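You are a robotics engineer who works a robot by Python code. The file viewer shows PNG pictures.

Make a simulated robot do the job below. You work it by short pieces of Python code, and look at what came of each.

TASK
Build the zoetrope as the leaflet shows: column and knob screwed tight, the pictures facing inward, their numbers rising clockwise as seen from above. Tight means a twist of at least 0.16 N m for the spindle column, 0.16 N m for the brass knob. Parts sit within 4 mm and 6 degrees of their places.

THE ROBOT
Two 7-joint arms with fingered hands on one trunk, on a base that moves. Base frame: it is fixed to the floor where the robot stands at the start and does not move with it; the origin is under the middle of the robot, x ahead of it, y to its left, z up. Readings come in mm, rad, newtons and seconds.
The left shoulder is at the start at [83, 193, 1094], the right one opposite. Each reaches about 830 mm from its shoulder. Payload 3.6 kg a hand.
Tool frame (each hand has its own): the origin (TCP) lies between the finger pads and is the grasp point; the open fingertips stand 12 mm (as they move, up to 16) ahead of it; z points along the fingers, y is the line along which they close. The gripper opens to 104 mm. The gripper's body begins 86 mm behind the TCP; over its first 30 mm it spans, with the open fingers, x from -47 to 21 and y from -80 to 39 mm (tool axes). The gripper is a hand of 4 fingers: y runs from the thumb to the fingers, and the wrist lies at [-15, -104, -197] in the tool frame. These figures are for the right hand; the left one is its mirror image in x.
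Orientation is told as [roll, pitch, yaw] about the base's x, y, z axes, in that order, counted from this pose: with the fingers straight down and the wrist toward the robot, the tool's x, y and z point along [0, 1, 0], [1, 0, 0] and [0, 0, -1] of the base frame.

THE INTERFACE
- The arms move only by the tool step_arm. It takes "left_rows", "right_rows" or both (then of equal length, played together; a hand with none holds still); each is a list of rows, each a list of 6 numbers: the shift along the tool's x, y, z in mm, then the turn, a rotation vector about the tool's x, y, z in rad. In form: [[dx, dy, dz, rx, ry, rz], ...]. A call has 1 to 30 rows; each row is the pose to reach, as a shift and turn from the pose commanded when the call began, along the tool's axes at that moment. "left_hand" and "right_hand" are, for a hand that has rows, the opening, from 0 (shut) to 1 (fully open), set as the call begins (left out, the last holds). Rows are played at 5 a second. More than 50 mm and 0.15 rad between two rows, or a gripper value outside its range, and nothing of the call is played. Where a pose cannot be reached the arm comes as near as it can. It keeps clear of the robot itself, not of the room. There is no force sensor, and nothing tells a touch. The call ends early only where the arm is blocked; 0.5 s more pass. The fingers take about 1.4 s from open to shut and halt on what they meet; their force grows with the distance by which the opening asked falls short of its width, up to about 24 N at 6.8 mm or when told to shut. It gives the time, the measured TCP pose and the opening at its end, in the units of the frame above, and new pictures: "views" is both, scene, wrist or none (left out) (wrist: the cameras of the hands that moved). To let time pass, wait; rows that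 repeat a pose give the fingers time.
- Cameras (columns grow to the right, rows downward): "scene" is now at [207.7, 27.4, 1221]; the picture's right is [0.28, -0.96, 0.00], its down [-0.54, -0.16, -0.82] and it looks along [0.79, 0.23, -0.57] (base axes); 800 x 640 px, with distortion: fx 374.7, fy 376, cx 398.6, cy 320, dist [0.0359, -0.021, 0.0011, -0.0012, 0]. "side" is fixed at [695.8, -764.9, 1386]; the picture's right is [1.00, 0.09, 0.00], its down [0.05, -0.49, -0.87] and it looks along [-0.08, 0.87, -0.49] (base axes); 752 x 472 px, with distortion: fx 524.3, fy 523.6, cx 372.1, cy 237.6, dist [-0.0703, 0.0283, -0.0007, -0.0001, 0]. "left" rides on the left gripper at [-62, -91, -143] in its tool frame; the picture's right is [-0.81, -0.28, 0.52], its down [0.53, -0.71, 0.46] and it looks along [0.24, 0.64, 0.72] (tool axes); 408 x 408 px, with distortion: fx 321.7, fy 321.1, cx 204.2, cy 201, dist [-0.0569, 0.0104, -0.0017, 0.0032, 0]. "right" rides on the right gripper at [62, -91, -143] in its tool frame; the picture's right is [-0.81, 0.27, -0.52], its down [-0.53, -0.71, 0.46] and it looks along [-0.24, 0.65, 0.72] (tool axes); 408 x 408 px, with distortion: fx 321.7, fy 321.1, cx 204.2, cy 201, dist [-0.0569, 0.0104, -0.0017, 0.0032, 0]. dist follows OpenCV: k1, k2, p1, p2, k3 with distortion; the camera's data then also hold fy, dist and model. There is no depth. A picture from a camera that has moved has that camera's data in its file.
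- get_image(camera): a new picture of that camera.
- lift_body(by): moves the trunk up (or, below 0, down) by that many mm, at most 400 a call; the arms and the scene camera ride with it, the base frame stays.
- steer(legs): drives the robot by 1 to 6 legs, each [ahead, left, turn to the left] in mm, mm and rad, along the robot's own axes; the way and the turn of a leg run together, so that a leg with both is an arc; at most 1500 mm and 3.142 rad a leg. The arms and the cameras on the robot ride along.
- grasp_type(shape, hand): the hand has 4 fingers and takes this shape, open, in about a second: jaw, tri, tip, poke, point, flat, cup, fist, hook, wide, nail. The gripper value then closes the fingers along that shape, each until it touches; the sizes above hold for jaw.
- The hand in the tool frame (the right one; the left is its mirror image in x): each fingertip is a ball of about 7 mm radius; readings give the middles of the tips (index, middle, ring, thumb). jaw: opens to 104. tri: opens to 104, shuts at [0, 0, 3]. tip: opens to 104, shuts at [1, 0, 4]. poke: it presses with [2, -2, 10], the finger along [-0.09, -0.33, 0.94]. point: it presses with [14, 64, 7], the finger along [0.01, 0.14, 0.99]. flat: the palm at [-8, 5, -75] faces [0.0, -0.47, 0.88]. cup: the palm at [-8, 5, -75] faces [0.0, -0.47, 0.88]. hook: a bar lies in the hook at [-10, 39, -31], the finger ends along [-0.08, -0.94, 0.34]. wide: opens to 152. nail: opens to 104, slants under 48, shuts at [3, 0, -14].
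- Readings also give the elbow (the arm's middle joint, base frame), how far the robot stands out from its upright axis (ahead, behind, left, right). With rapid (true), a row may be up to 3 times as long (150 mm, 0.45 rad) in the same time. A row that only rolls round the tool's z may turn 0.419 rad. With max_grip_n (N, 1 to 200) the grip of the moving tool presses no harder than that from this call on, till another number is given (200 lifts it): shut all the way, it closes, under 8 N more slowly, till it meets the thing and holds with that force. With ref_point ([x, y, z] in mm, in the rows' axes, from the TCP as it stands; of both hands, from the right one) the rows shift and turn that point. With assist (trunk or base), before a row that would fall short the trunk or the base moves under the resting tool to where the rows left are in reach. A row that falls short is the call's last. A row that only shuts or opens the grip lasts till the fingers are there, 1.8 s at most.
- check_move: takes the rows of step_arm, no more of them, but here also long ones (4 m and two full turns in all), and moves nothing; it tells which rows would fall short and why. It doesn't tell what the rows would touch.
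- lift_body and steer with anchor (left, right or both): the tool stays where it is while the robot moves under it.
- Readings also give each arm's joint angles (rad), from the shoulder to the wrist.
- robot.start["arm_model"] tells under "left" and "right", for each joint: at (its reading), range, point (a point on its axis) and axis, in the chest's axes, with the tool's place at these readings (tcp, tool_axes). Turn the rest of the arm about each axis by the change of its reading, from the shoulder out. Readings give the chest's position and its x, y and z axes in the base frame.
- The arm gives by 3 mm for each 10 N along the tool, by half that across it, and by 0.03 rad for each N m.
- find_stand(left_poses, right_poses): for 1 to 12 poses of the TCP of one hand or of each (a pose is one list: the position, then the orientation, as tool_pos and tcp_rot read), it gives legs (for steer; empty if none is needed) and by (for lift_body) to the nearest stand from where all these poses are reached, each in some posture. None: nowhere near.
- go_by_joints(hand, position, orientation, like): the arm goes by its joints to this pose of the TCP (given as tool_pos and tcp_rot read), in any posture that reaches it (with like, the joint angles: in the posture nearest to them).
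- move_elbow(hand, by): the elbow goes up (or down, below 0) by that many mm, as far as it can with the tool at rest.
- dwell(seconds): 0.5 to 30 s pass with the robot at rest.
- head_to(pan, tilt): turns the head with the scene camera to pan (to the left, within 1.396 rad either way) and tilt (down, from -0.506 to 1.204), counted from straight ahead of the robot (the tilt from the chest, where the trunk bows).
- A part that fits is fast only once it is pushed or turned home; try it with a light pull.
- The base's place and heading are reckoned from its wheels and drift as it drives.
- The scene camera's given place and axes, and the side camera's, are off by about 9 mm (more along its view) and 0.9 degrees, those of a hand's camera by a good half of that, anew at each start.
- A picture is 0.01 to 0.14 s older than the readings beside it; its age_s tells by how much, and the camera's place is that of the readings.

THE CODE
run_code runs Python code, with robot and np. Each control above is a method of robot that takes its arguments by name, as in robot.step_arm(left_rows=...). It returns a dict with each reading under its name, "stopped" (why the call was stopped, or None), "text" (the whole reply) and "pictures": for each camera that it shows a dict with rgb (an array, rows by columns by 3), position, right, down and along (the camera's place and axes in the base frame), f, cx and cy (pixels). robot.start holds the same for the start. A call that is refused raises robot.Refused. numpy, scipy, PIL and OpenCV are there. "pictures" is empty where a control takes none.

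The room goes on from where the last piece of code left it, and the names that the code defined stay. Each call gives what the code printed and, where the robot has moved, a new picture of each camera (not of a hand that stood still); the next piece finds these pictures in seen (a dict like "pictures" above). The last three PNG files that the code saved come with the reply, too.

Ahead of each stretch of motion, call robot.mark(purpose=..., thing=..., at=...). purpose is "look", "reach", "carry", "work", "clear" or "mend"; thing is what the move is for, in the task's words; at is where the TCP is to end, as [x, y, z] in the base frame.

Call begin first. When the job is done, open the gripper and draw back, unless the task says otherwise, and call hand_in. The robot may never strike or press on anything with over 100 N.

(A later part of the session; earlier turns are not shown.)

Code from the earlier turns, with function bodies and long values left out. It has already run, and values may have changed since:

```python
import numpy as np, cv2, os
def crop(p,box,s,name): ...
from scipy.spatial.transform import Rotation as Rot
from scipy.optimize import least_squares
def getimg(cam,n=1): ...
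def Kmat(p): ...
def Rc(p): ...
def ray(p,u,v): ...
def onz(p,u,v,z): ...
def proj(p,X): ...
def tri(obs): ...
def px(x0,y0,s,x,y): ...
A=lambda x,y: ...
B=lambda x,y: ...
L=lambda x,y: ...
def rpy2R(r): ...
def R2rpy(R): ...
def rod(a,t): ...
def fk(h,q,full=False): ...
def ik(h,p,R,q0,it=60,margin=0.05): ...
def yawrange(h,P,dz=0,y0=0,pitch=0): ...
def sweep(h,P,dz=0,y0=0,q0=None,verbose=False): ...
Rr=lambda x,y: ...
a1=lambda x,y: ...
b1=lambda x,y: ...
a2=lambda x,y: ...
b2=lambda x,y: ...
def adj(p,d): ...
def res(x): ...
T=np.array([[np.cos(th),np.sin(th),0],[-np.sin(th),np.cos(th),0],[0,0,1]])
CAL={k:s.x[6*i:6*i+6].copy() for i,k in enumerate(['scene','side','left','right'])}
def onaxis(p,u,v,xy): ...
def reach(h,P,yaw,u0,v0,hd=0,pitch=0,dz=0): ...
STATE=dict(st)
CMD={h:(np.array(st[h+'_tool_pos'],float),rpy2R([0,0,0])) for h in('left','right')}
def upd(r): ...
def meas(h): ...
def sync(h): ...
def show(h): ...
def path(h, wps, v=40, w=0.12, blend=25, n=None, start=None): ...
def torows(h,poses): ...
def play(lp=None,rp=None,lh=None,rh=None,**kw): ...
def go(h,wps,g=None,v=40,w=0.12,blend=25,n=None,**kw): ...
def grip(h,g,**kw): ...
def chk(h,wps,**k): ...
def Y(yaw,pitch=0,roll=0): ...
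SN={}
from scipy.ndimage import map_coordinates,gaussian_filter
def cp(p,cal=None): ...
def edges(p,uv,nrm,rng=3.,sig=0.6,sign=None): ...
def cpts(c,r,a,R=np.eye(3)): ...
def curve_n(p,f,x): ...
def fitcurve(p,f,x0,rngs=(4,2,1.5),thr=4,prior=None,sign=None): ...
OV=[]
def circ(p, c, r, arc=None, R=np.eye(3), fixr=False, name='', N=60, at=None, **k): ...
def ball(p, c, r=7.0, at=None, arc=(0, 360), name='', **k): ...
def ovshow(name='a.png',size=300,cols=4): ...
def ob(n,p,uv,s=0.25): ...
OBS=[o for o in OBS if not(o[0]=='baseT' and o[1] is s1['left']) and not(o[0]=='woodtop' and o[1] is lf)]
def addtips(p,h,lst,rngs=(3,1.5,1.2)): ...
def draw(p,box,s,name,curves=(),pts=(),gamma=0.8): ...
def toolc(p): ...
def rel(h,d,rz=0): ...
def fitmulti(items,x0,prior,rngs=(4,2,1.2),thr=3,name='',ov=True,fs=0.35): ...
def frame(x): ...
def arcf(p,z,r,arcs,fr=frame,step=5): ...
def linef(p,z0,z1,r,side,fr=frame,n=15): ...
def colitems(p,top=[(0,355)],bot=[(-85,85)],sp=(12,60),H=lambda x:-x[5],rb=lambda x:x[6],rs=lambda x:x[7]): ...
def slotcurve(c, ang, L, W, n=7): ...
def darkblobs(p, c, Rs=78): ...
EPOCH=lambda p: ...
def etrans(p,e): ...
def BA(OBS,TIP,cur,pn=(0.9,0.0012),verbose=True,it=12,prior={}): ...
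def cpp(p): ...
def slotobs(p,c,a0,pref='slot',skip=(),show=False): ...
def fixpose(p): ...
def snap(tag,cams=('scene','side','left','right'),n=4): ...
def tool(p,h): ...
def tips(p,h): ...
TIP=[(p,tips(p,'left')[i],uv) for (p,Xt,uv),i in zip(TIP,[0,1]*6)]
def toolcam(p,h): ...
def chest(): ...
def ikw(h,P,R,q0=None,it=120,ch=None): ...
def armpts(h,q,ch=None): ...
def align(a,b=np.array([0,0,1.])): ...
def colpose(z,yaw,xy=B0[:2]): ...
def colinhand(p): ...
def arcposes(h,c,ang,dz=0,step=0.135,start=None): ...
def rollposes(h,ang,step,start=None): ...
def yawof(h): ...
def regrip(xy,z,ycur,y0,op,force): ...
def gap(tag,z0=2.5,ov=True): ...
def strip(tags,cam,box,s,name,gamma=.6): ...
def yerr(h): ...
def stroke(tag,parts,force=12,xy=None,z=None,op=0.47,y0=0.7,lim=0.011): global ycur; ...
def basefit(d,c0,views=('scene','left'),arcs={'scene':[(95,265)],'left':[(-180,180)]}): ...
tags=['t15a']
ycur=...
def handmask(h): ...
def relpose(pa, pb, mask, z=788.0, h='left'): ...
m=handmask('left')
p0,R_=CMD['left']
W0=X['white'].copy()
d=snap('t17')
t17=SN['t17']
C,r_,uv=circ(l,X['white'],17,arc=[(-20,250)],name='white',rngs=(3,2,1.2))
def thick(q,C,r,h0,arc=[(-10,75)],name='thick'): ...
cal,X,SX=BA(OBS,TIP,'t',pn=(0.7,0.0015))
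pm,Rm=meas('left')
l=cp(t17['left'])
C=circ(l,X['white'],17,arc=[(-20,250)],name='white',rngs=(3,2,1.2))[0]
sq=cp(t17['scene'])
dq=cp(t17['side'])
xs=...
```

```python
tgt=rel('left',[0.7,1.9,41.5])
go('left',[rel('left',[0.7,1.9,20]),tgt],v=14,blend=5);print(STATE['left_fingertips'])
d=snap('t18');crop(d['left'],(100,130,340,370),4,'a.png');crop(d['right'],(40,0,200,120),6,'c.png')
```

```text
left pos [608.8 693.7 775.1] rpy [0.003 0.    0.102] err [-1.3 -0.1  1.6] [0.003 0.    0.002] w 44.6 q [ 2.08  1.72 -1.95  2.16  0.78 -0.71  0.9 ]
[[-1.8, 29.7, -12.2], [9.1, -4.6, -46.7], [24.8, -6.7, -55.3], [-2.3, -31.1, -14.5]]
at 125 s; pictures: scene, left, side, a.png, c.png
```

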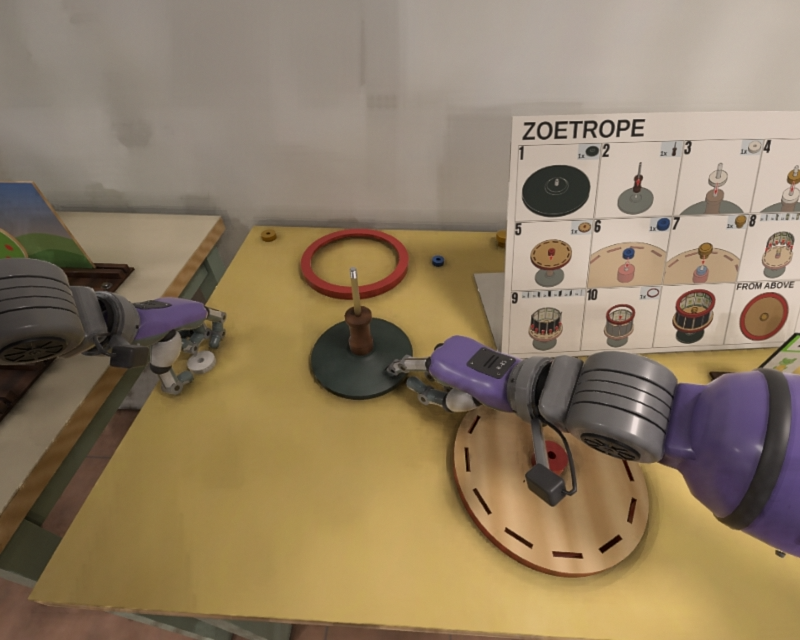

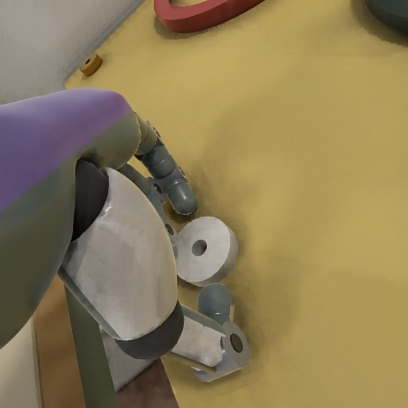

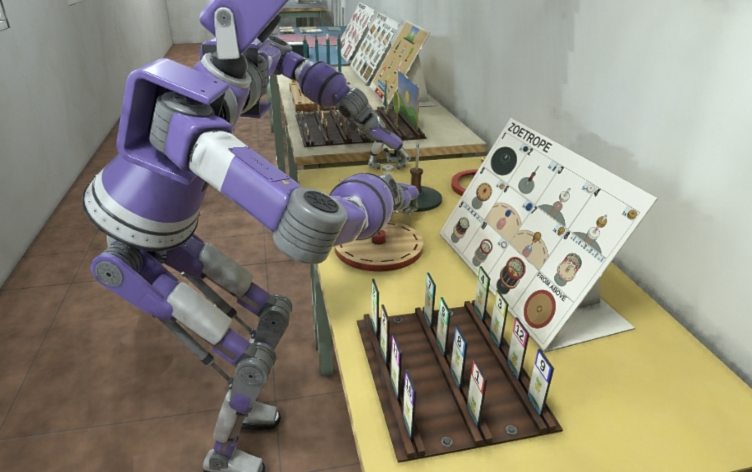

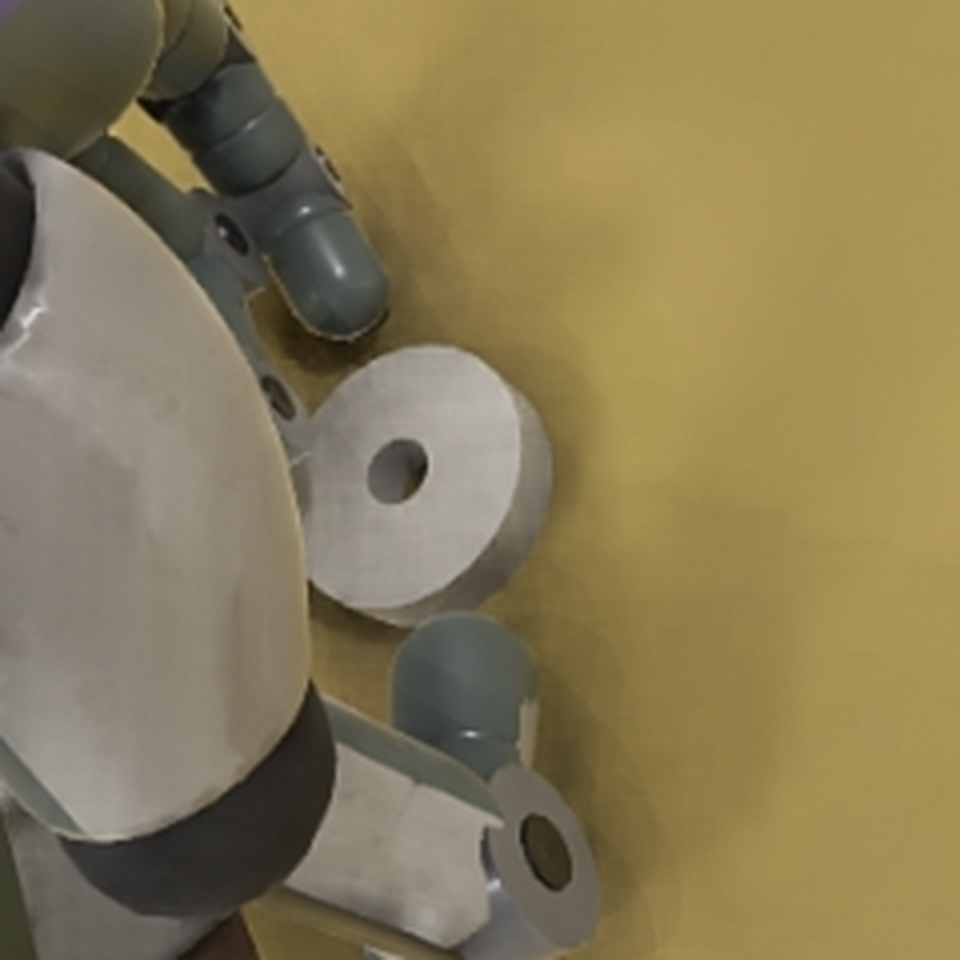

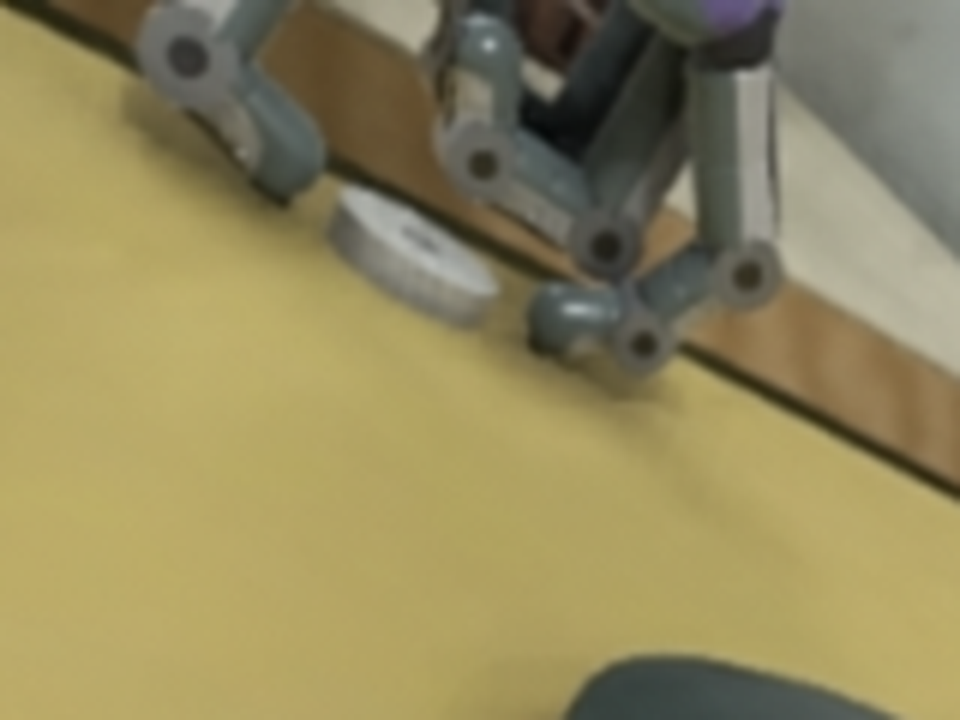

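```python
grip('left',0,max_grip_n=5);print(STATE['left_fingertips'])
robot.mark(purpose='carry',thing='white washer',at=[693,490,915])
go('left',[rel('left',[0,0,-24])],n=4);print(STATE['left_fingertips'])
d=snap('t19');crop(d['left'],(130,170,290,330),6,'a.png');crop(d['right'],(60,0,200,90),7,'c.png');crop(d['scene'],(140,280,240,390),8,'b.png')
```

```text
left pos [608.5 693.9 775.2] rpy [0.003 0.    0.102] err [-1.6  0.1  1.7] [0.003 0.    0.002] w 25.9 q [ 2.08  1.72 -1.95  2.16  0.78 -0.71  0.9 ]
[[-3.3, 20.2, -13.1], [8.9, -3.3, -51.5], [25.7, -7.7, -60.6], [-1.9, -23.0, -14.8]]
left pos [610.8 694.2 799.2] rpy [0.003 0.    0.102] err [0.7 0.4 1.7] [0.003 0.    0.002] w 25.1 q [ 2.14  1.75 -1.92  2.19  0.89 -0.78  0.82]
[[-3.3, 20.2, -13.1], [8.9, -3.4, -57.4], [25.5, -5.2, -64.4], [-1.9, -23.2, -13.8]]
at 128 s; pictures: scene, left, side, a.png, c.png, b.png
```

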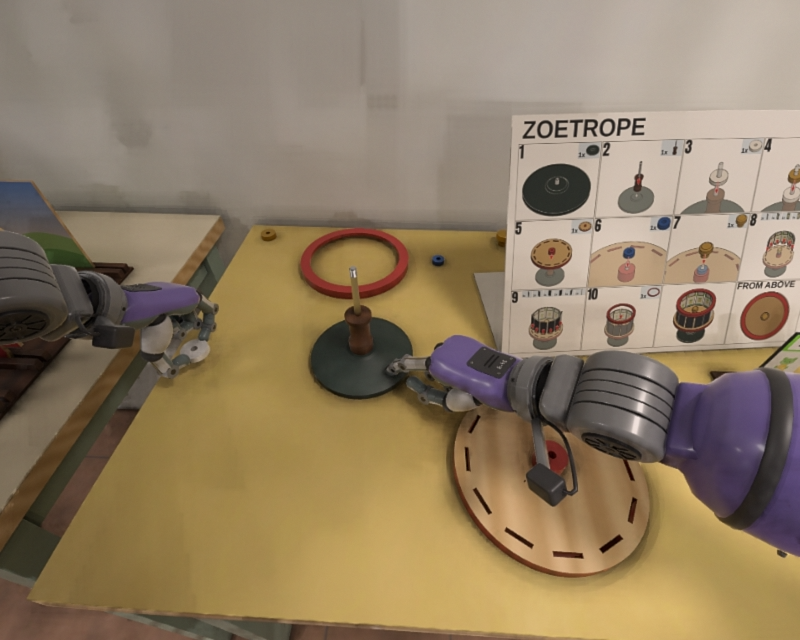

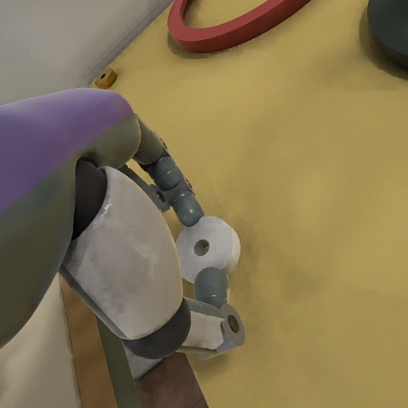

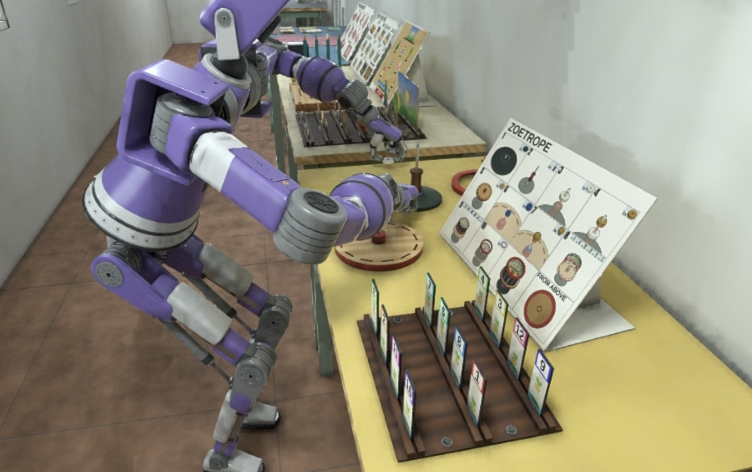

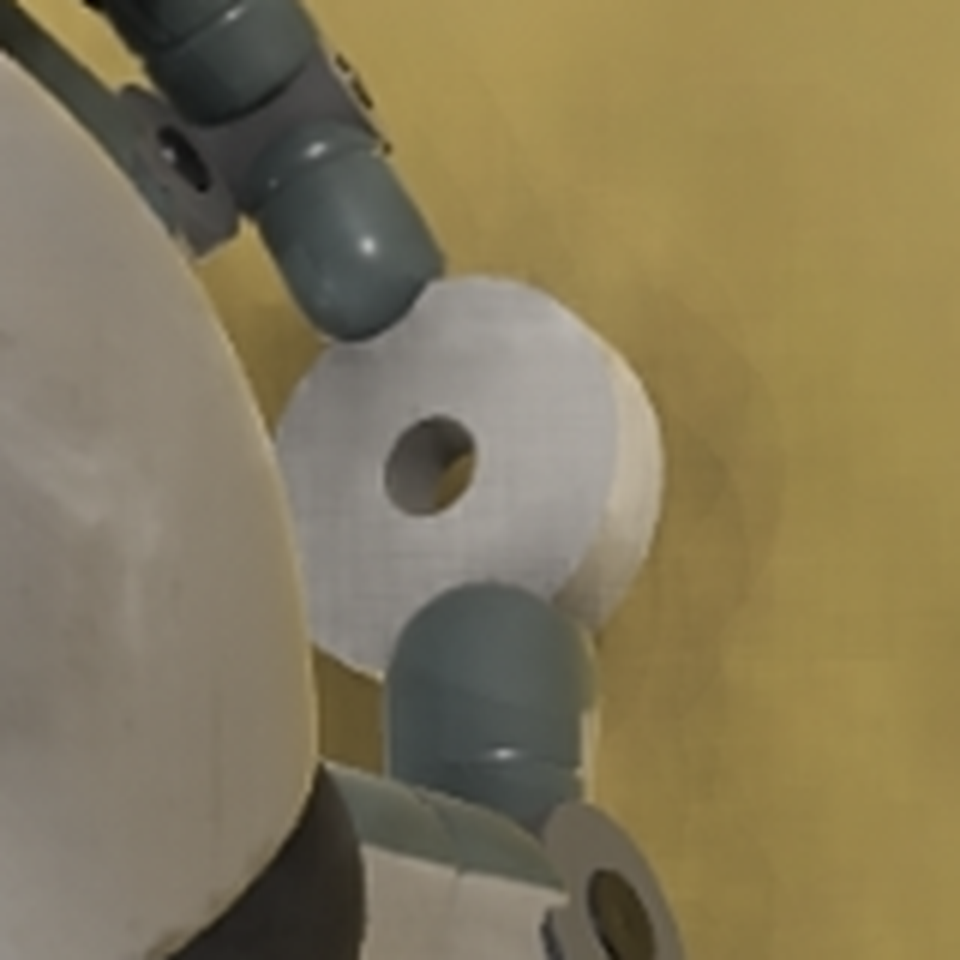

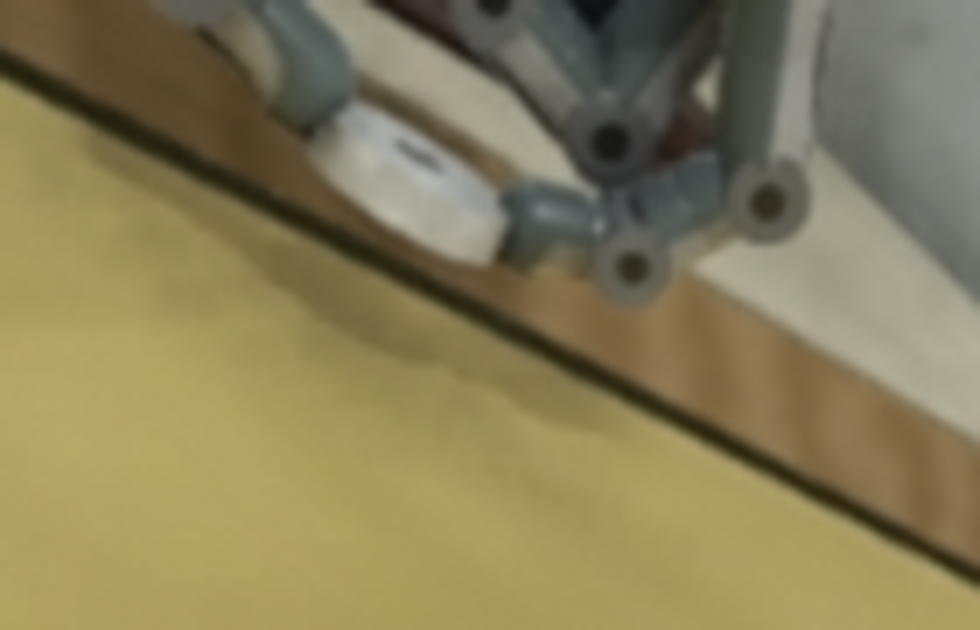

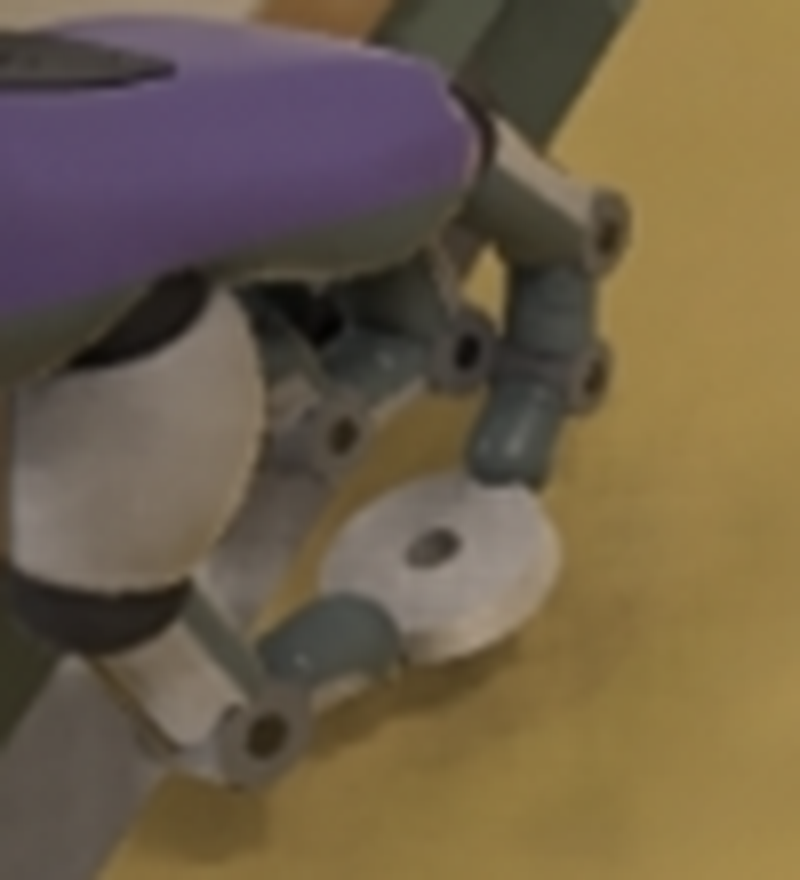

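```python
def shifted(i0):
    return lambda x:(np.array(x[:3])+np.array(x[i0:i0+3]),Rot.from_rotvec([x[3],x[4],0]).as_matrix())
def washeritems(q,r,h,rh,top,bot,fr=frame,hole=True):
    it=[arcf(q,0,r,top,fr,6)]
    if hole: it.append(arcf(q,0,rh,[(0,345)],fr,15))
    if bot: it.append(arcf(q,-h,r,bot,fr,6))
    return it
t19=SN['t19']
xl=fitmulti(washeritems(toolcam(t19['left'],'left'),17,8,4.28,[(0,110),(175,215),(275,300)],[(-5,75)]),[-2,1,12,0,0],[2,2,2,.1,.1],name='left only')
its=washeritems(toolcam(t19['left'],'left'),17,8,4.28,[(0,110),(175,215),(275,300)],[(-5,75)])+washeritems(toolcam(t19['right'],'left'),17,8,4.28,[(-50,50),(130,230)],[(-60,60)],shifted(5),False)+washeritems(toolcam(t19['scene'],'left'),17,8,4.28,[(20,110),(190,280)],[(0,70)],shifted(8))
xw=fitmulti(its,[*xl[:5],0,0,0,0,0,0],[2,2,2,.1,.1]+[1]*6,name='all',rngs=(3,2,1.2));ovshow('a.png')
```

```text
left only [-2.322  1.483 12.58  -0.02  -0.009] +- [0.191 0.349 0.525 0.019 0.014] inl 61/69 md 0.09
all [-2.294  1.423 12.505 -0.021 -0.012 -0.224  1.375 -0.853  1.417  0.583 -2.118] +- [0.164 0.307 0.455 0.01  0.007 1.703 0.751 0.539 2.052 1.502 2.33 ] inl 169/192 md 0.10
at 128 s; pictures: a.png
```

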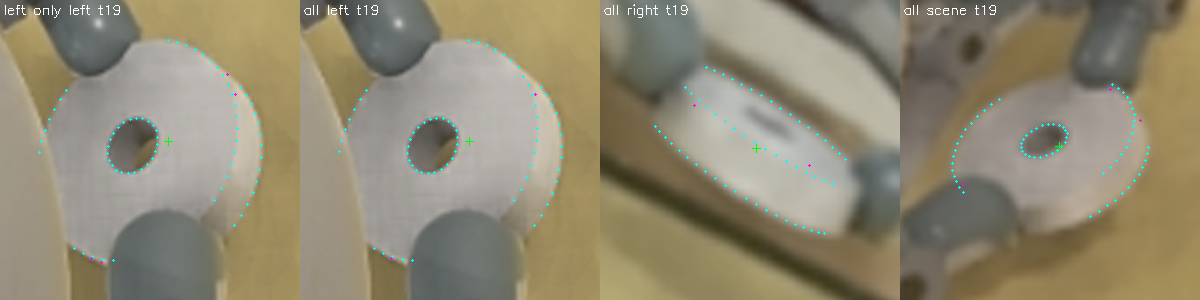

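```python
S=np.array([692.9,490.5,935.0])
def F2tool(x,h=0):
    c,R=frame(x);F_=np.diag([1,-1,-1.]);return F_@(c-h*R[:,2]),F_@(-R[:,2])
def place(pt,axis,target,yaw):
    R=Y(yaw)@align(axis);return (np.array(target,float)-R@pt,R)
pt,axs=F2tool(xw,8);print(pt,axs)
tg=place(pt,axs,S+[0,0,14],0.1);p0,R_=CMD['left']
go('left',[([p0[0]+25,p0[1]-50,950],R_),(tg[0]+[0,30,12],tg[1]),tg],blend=35)
d=snap('t20');crop(d['left'],(150,190,330,370),5.5,'a.png');crop(d['scene'],(300,220,410,360),7,'b.png');crop(d['side'],(385,105,455,205),8,'c.png')
```

```text
[-2.197 -1.253 -4.508] [0.012 0.021 1.   ]
left pos [692.9 492.7 945.1] rpy [-0.011  0.021  0.105] err [-0.9 -0.   0.7] [ 0.001 -0.     0.005] w 24.7 q [ 2.35  1.09 -1.62  2.22  1.14 -1.41  1.27]
at 131 s; pictures: scene, right, left, side, a.png, b.png, c.png
```

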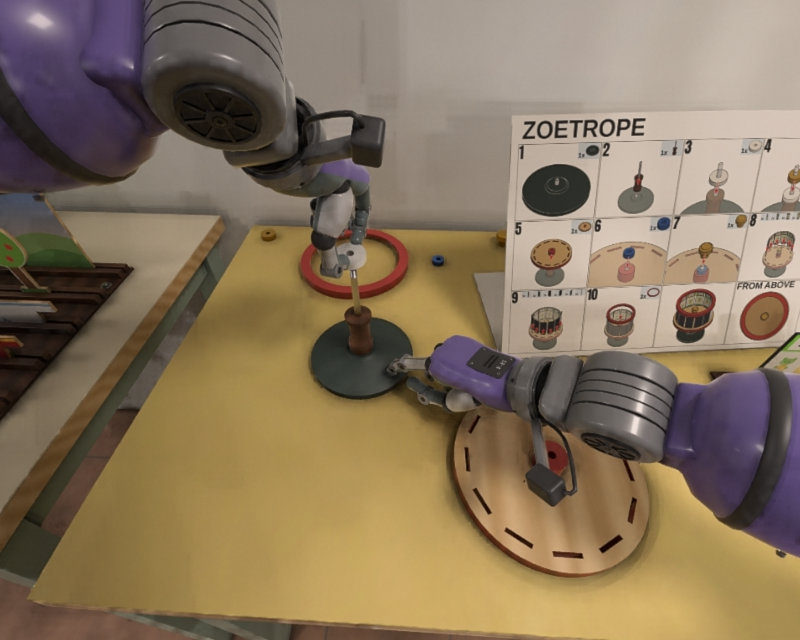

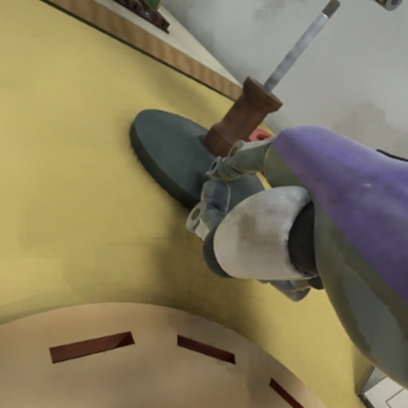

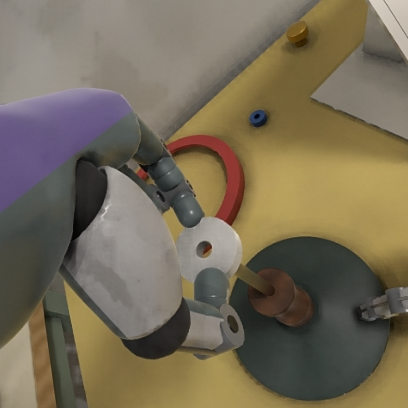

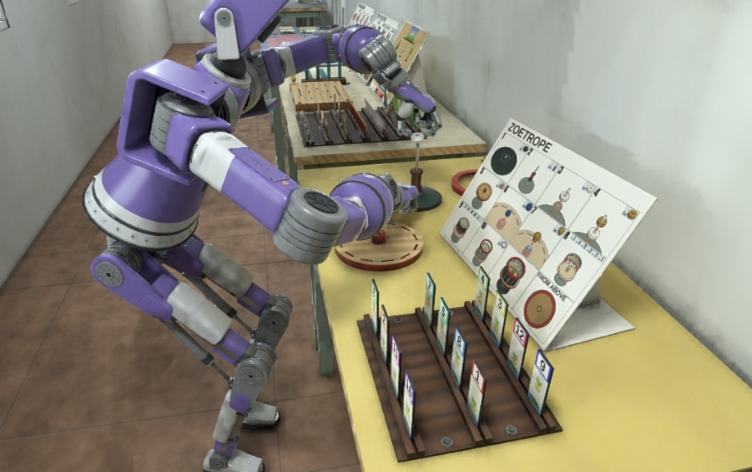

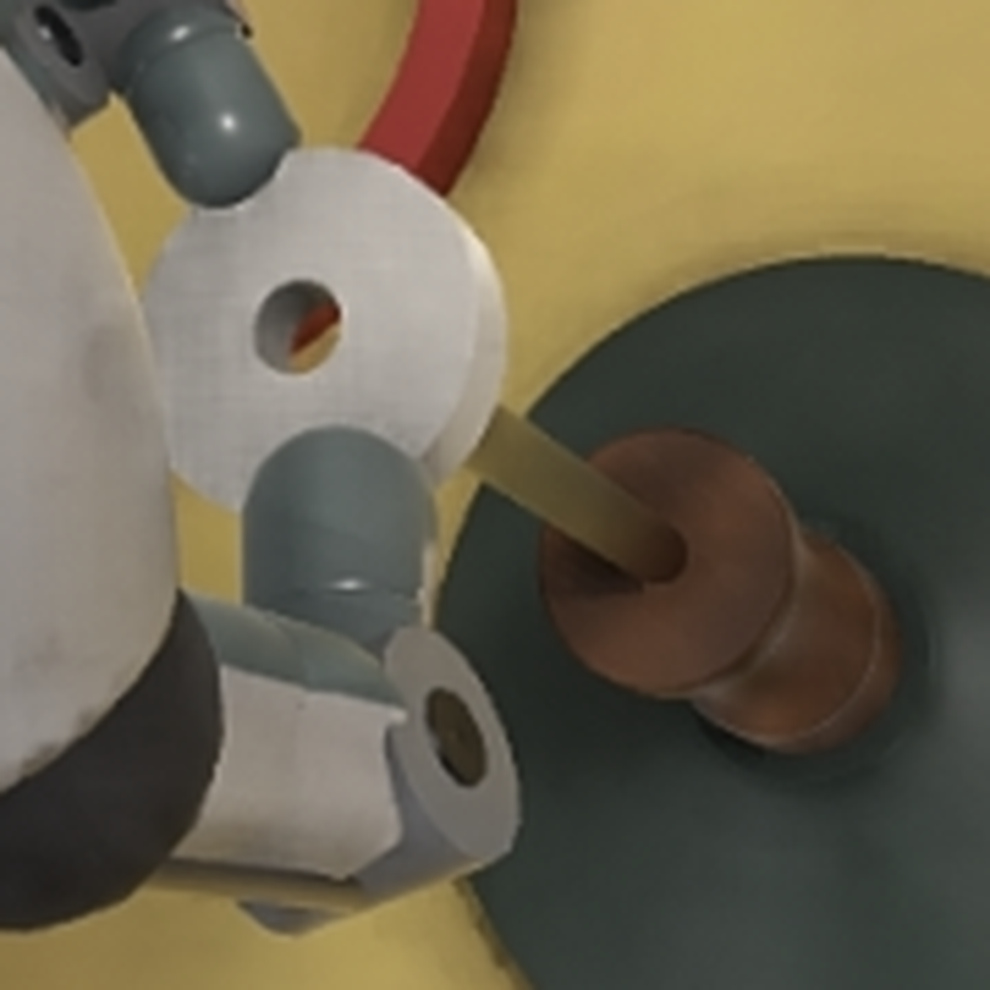

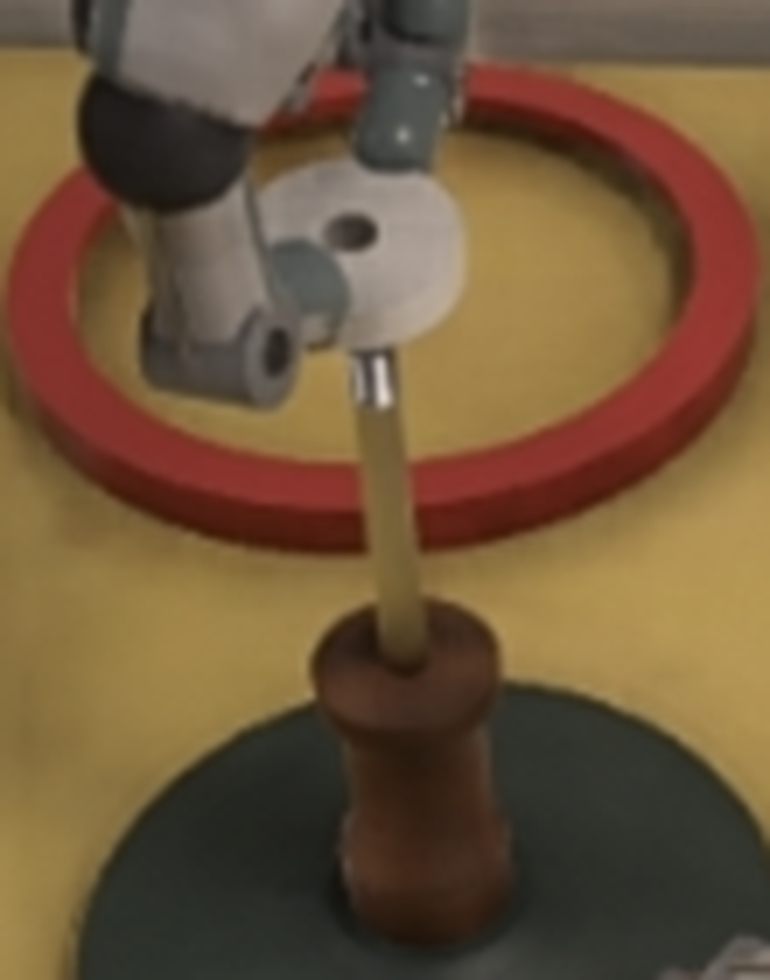

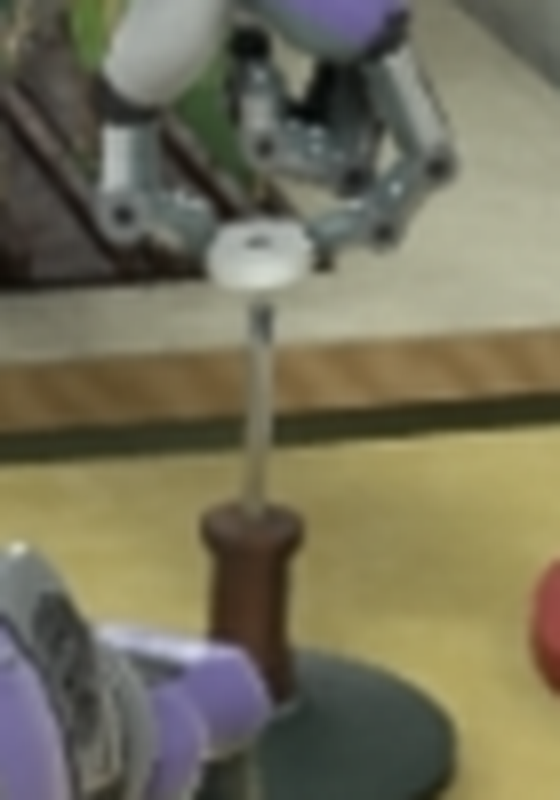

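```python
def shiftcam(q,i0):
    # returns a maker of frames that adds this picture's own small shift
    return lambda f:(lambda x:(f(x)[0]+np.array(x[i0:i0+3]),f(x)[1]))
def relfit(d,partitems,refitems,part0,ref0,h='left',cams=('left','scene','side'),Rpart=np.eye(3),**k):
    its=[];fp=lambda x:(np.array(x[:3]),Rpart);fr_=lambda x:(np.array(x[3:6]),np.eye(3))
    for i,c in enumerate(cams):
        q=cp(d[c]);sh=shiftcam(q,6+3*i);its+=partitems(q,c,sh(fp))+refitems(q,c,sh(fr_))
    x=fitmulti(its,[*part0,*ref0]+[0]*3*len(cams),[2,2,2,1,1,1]+[.6]*3*len(cams),name='rel',rngs=(3,2,1.2),**k)
    print('part - ref',(x[:3]-x[3:6]).round(2));return x
def colref(q,c,f):
    if c=='left': return [arcf(q,0,17,[(-180,175)],f,6),arcf(q,-60,16.7,[(-60,85)],f,6),linef(q,6,30,4,1,f,8),linef(q,6,30,4,-1,f,8)]
    if c=='scene': return [arcf(q,0,17,[(90,160),(200,270)],f,6),linef(q,30,45,4,1,f,6),linef(q,30,45,4,-1,f,6),linef(q,62,68,4,1,f,5),linef(q,62,68,4,-1,f,5)]
    if c=='side': return [arcf(q,0,17,[(90,270)],f,8),linef(q,-40,-15,13.5,1,f,8),linef(q,-40,-15,13.5,-1,f,8),linef(q,55,68,4,1,f,6),linef(q,55,68,4,-1,f,6)]
def wpart(q,c,f):
    if c=='left': return washeritems(q,17,8,4.28,[(0,110),(175,215),(275,300)],[(-5,75)],f)
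    if c=='scene': return washeritems(q,17,8,4.28,[(70,140),(200,250)],[(0,80)],f)
    if c=='side': return [arcf(q,0,17,[(110,250)],f,8),arcf(q,-8,17,[(-70,70)],f,8)]
pm,Rm=meas('left');wt,_=F2tool(xw,0)
x=relfit(d,wpart,colref,pm+Rm@wt,[692.9,490.5,863]);ovshow('a.png',450)
l=cp(d['left']);a_=circ(l,pm+Rm@wt,17,arc=[(0,110),(175,215),(275,300)],fixr=True,name='w')[0];b_=circ(l,[692.9,490.5,863],17,fixr=True,name='c')[0];print(a_-b_);OV.clear()
```

```text
rel [691.171 490.442 956.426 693.93  491.083 862.088   0.648  -0.059  -1.127   0.033   0.077  -0.112  -0.275   0.159   0.137] +- [0.962 0.748 0.897 0.961 0.748 1.006 0.957 0.728 1.124 0.868 0.71  0.846 0.952 1.05  0.842] inl 246/362 md 0.29
part - ref [-2.76 -0.64 94.34]
w left t20 [691.64 490.39 957.66] r 17.00 px [201.3  247.79] inl 14/31 md 0.34
c left t20 [692.76 489.44 863.  ] r 17.00 px [270.52 290.95] inl 34/60 md 0.39
[-1.121  0.946 94.657]
at 131 s; pictures: a.png
```

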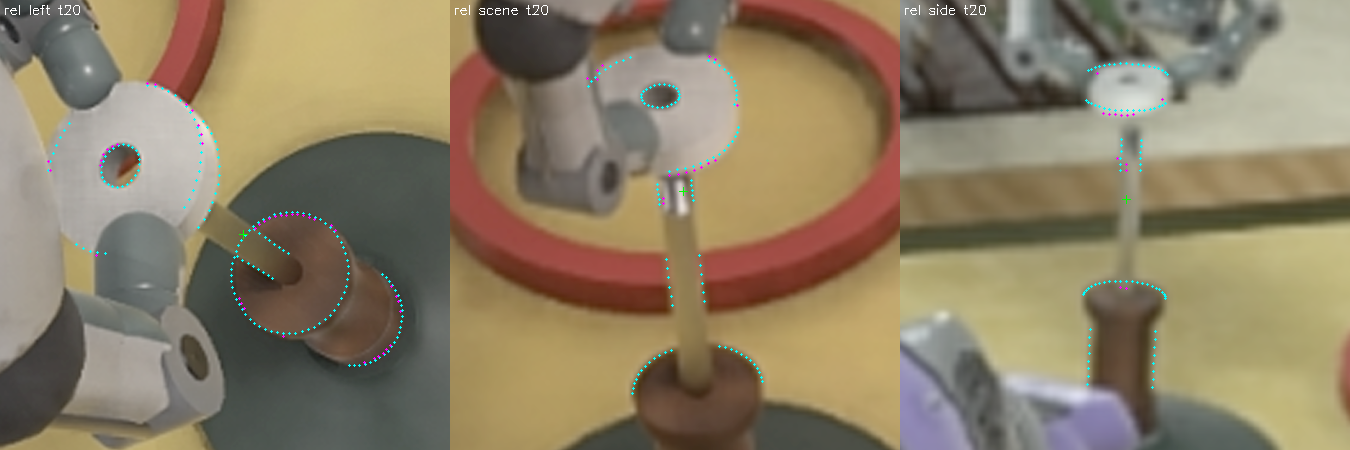

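```python
t20=SN['t20']
xl=fitmulti(washeritems(toolcam(t20['left'],'left'),17,8,4.28,[(0,110),(175,215),(275,300)],[(-5,75)]),[-2.3,1.4,12.5,0,0],[2,2,2,.1,.1],name='left only')
l=cp(d['left']);b_=circ(l,[692.9,490.5,863],17,name='c');c_=circ(l,[692.9,490.5,790.3],70,arc=[(-100,180)],name='base');circ(cp(d['scene']),[693,490.6,790.3],70,arc=[(95,265)],name='base');circ(cp(d['scene']),[693,490.6,863],17,arc=[(90,160),(200,270)],name='c',rngs=(2,1.2))
print(circ(l,X['blue'],11,name='blue',rngs=(2.5,1.2))[0],X['blue'])
ovshow('a.png',400,3);strip(['t19','t20'],'left',(165,205,255,295),7,'b.png',.9)
```

```text
left only [-2.551  1.958 10.939 -0.145 -0.062] +- [0.187 0.33  0.519 0.021 0.016] inl 62/69 md 0.10
c left t20 [692.74 489.45 863.  ] r 16.98 px [270.52 290.98] inl 36/60 md 0.41
base left t20 [692.85 489.55 790.3 ] r 70.17 px [299.19 310.2 ] inl 39/47 md 0.23
base scene t20 [692.98 490.81 790.3 ] r 69.81 px [361.68 351.98] inl 25/29 md 0.08
c scene t20 [693.2  490.82 863.  ] r 16.86 px [357.48 314.22] inl 24/24 md 0.01
blue left t20 [941.05 452.09 787.7 ] r 10.85 px [256.59 115.97] inl 60/60 md 0.08
[941.048 452.092 787.696] [940.908 452.445 787.696]
at 131 s; pictures: a.png, b.png
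```

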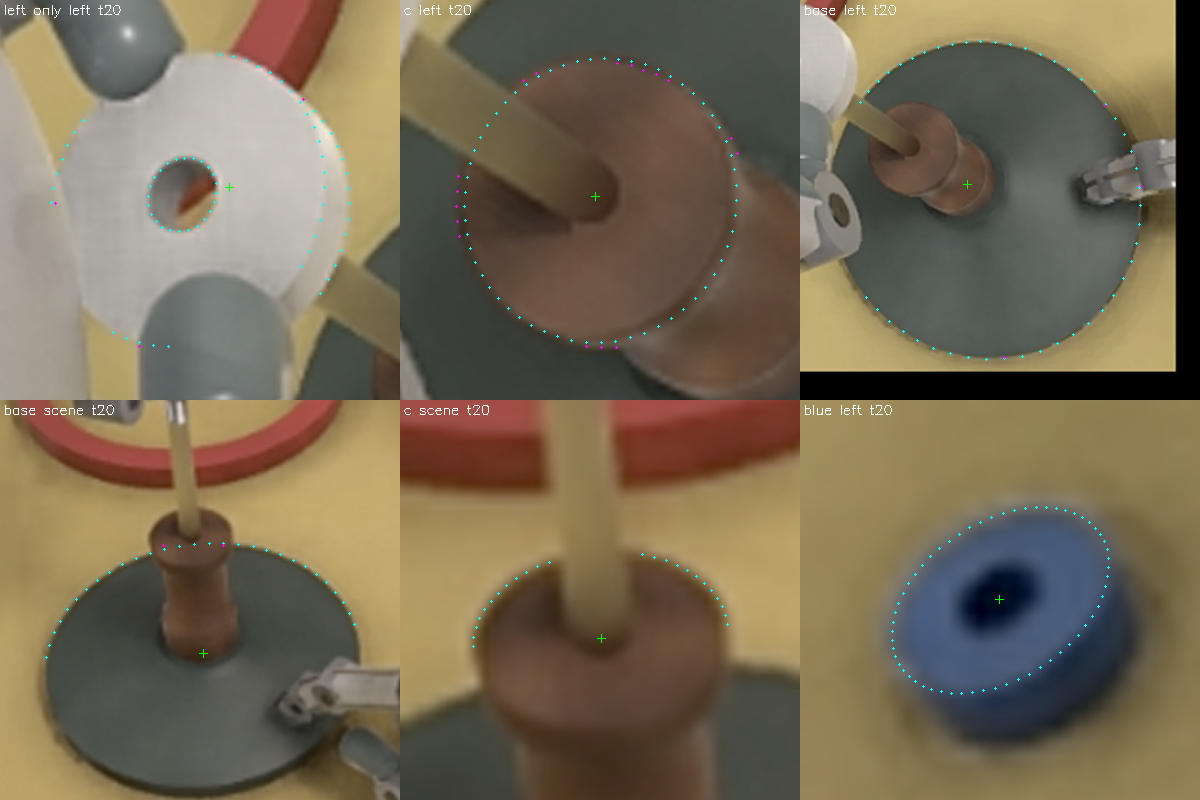

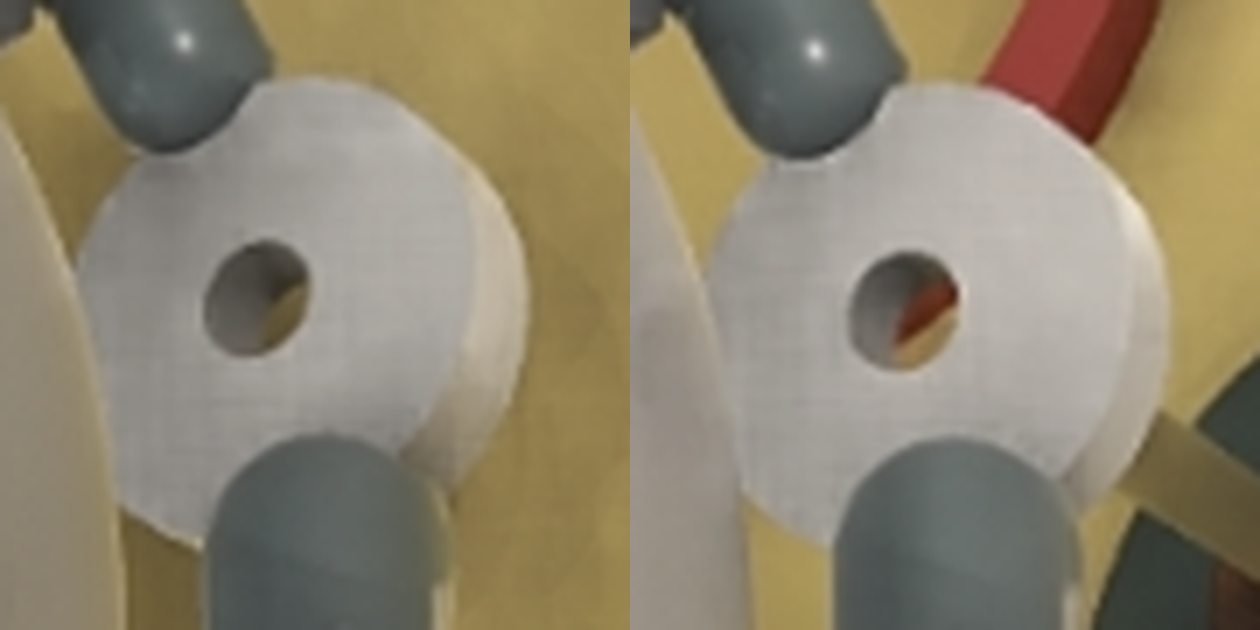

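```python
def tocmd(h,tg):
    # aim so that the measured pose becomes tg, given the present offset between aim and reading
    pm,Rm=meas(h);pc,Rc_=CMD[h];return (tg[0]-(pm-pc),(Rc_@Rm.T)@tg[1])
pt,axs=F2tool(xl,8);print(pt,axs)
tg=tocmd('left',place(pt,axs,[692.8,489.6,935+5],0.105))
go('left',[tg],n=4)
d=snap('t21')
xl=fitmulti(washeritems(toolcam(d['left'],'left'),17,8,4.28,[(0,110),(175,215),(275,300)],[(-5,75)]),xl,[2,2,2,.1,.1],name='left only')
l=cp(d['left']);b_=circ(l,[692.9,490.5,863],17,name='c',rngs=(3,2,1.5));c_=circ(l,[692.9,490.5,790.3],70,arc=[(-100,180)],name='base')
pm,Rm=meas('left');pt,axs=F2tool(xl,8);print('hole bottom',pm+Rm@pt,'axis',Rm@axs)
ovshow('a.png',400,3);crop(d['scene'],(300,220,410,360),7,'b.png');crop(d['side'],(385,105,455,205),8,'c.png')
```

```text
[-2.054 -0.805 -3.038] [0.062 0.144 0.988]
left pos [693.8 492.1 936. ] rpy [-0.062  0.146  0.1  ] err [-0.1  0.6 -0.1] [0.002 0.001 0.004] w 24.9 q [ 2.33  1.08 -1.6   2.12  1.27 -1.38  1.2 ]
left only [-2.487  1.955 10.906 -0.162 -0.051] +- [0.178 0.324 0.503 0.023 0.015] inl 60/69 md 0.10
c left t21 [693.73 490.34 863.  ] r 16.83 px [254.06 279.32] inl 35/60 md 0.29
base left t21 [694.12 490.62 790.3 ] r 70.09 px [277.53 293.2 ] inl 40/47 md 0.12
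hole bottom [693.785 490.203 939.208] axis [ 0.016 -0.008 -1.   ]
at 132 s; pictures: scene, left, side, a.png, b.png, c.png
```

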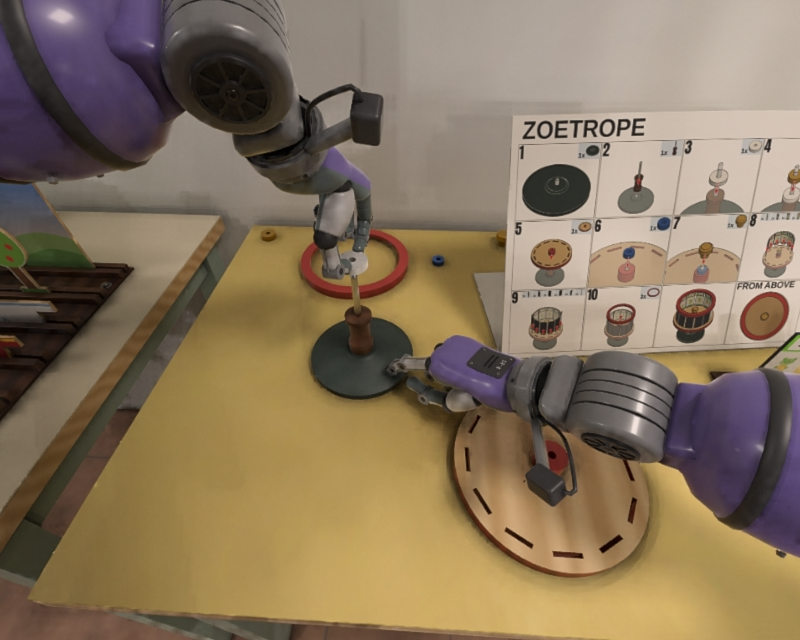

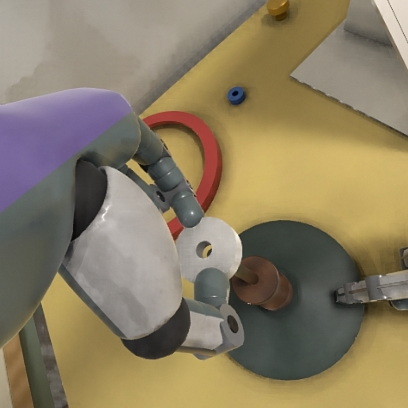

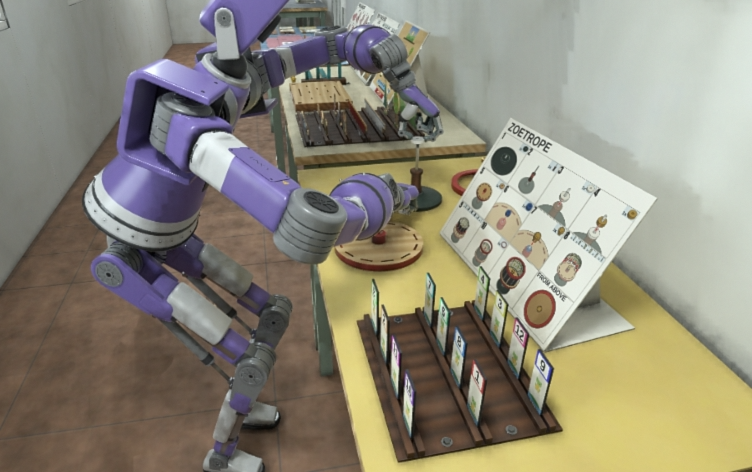

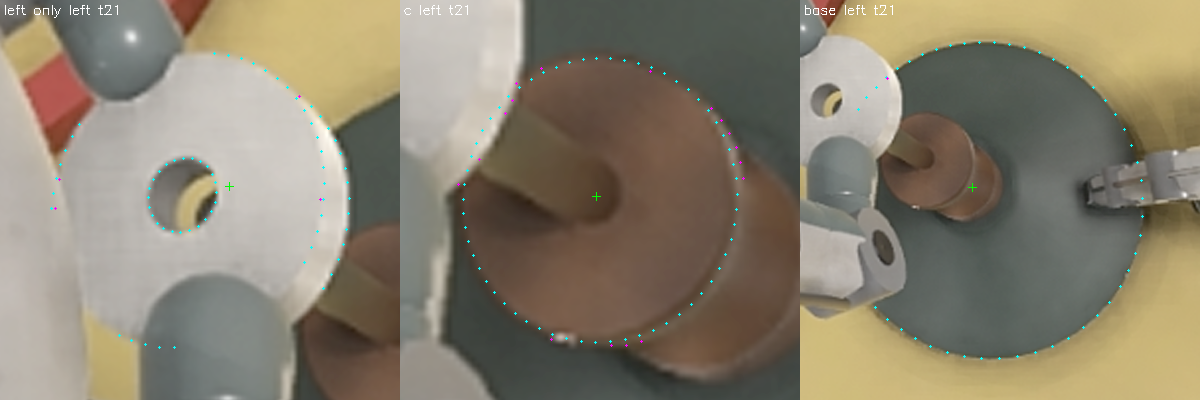

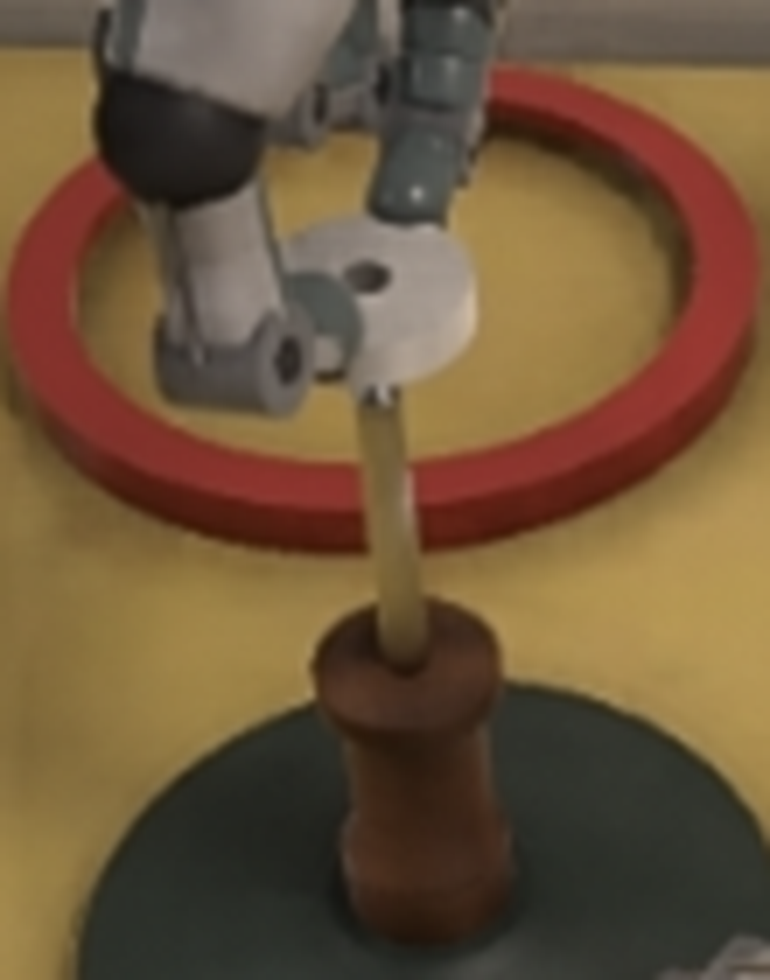

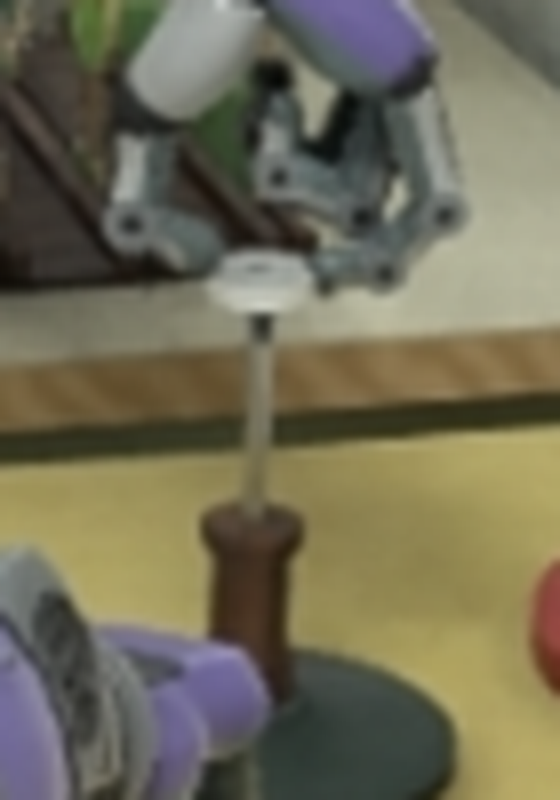

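```python
p0,R_=CMD['left']
go('left',[(p0+[0.2,0.1,-11],R_)],n=5)
d=snap('t22')
xl=fitmulti(washeritems(toolcam(d['left'],'left'),17,8,4.28,[(0,110),(175,215),(275,300)],[(-5,75)],hole=False),xl,[2,2,2,.1,.1],name='left only',ov=False)
strip(['t21','t22'],'left',(165,205,275,315),6,'b.png',.9)
```

```text
left pos [694.  492.4 925.3] rpy [-0.062  0.146  0.1  ] err [-0.1  0.8  0.2] [0.002 0.001 0.004] w 24.9 q [ 2.33  1.08 -1.65  2.13  1.25 -1.35  1.21]
left only [-3.18   2.933 10.424 -0.539 -0.241] +- [1.151 1.934 2.81  0.017 0.018] inl 27/45 md 0.13
at 133 s; pictures: scene, left, side, b.png
```

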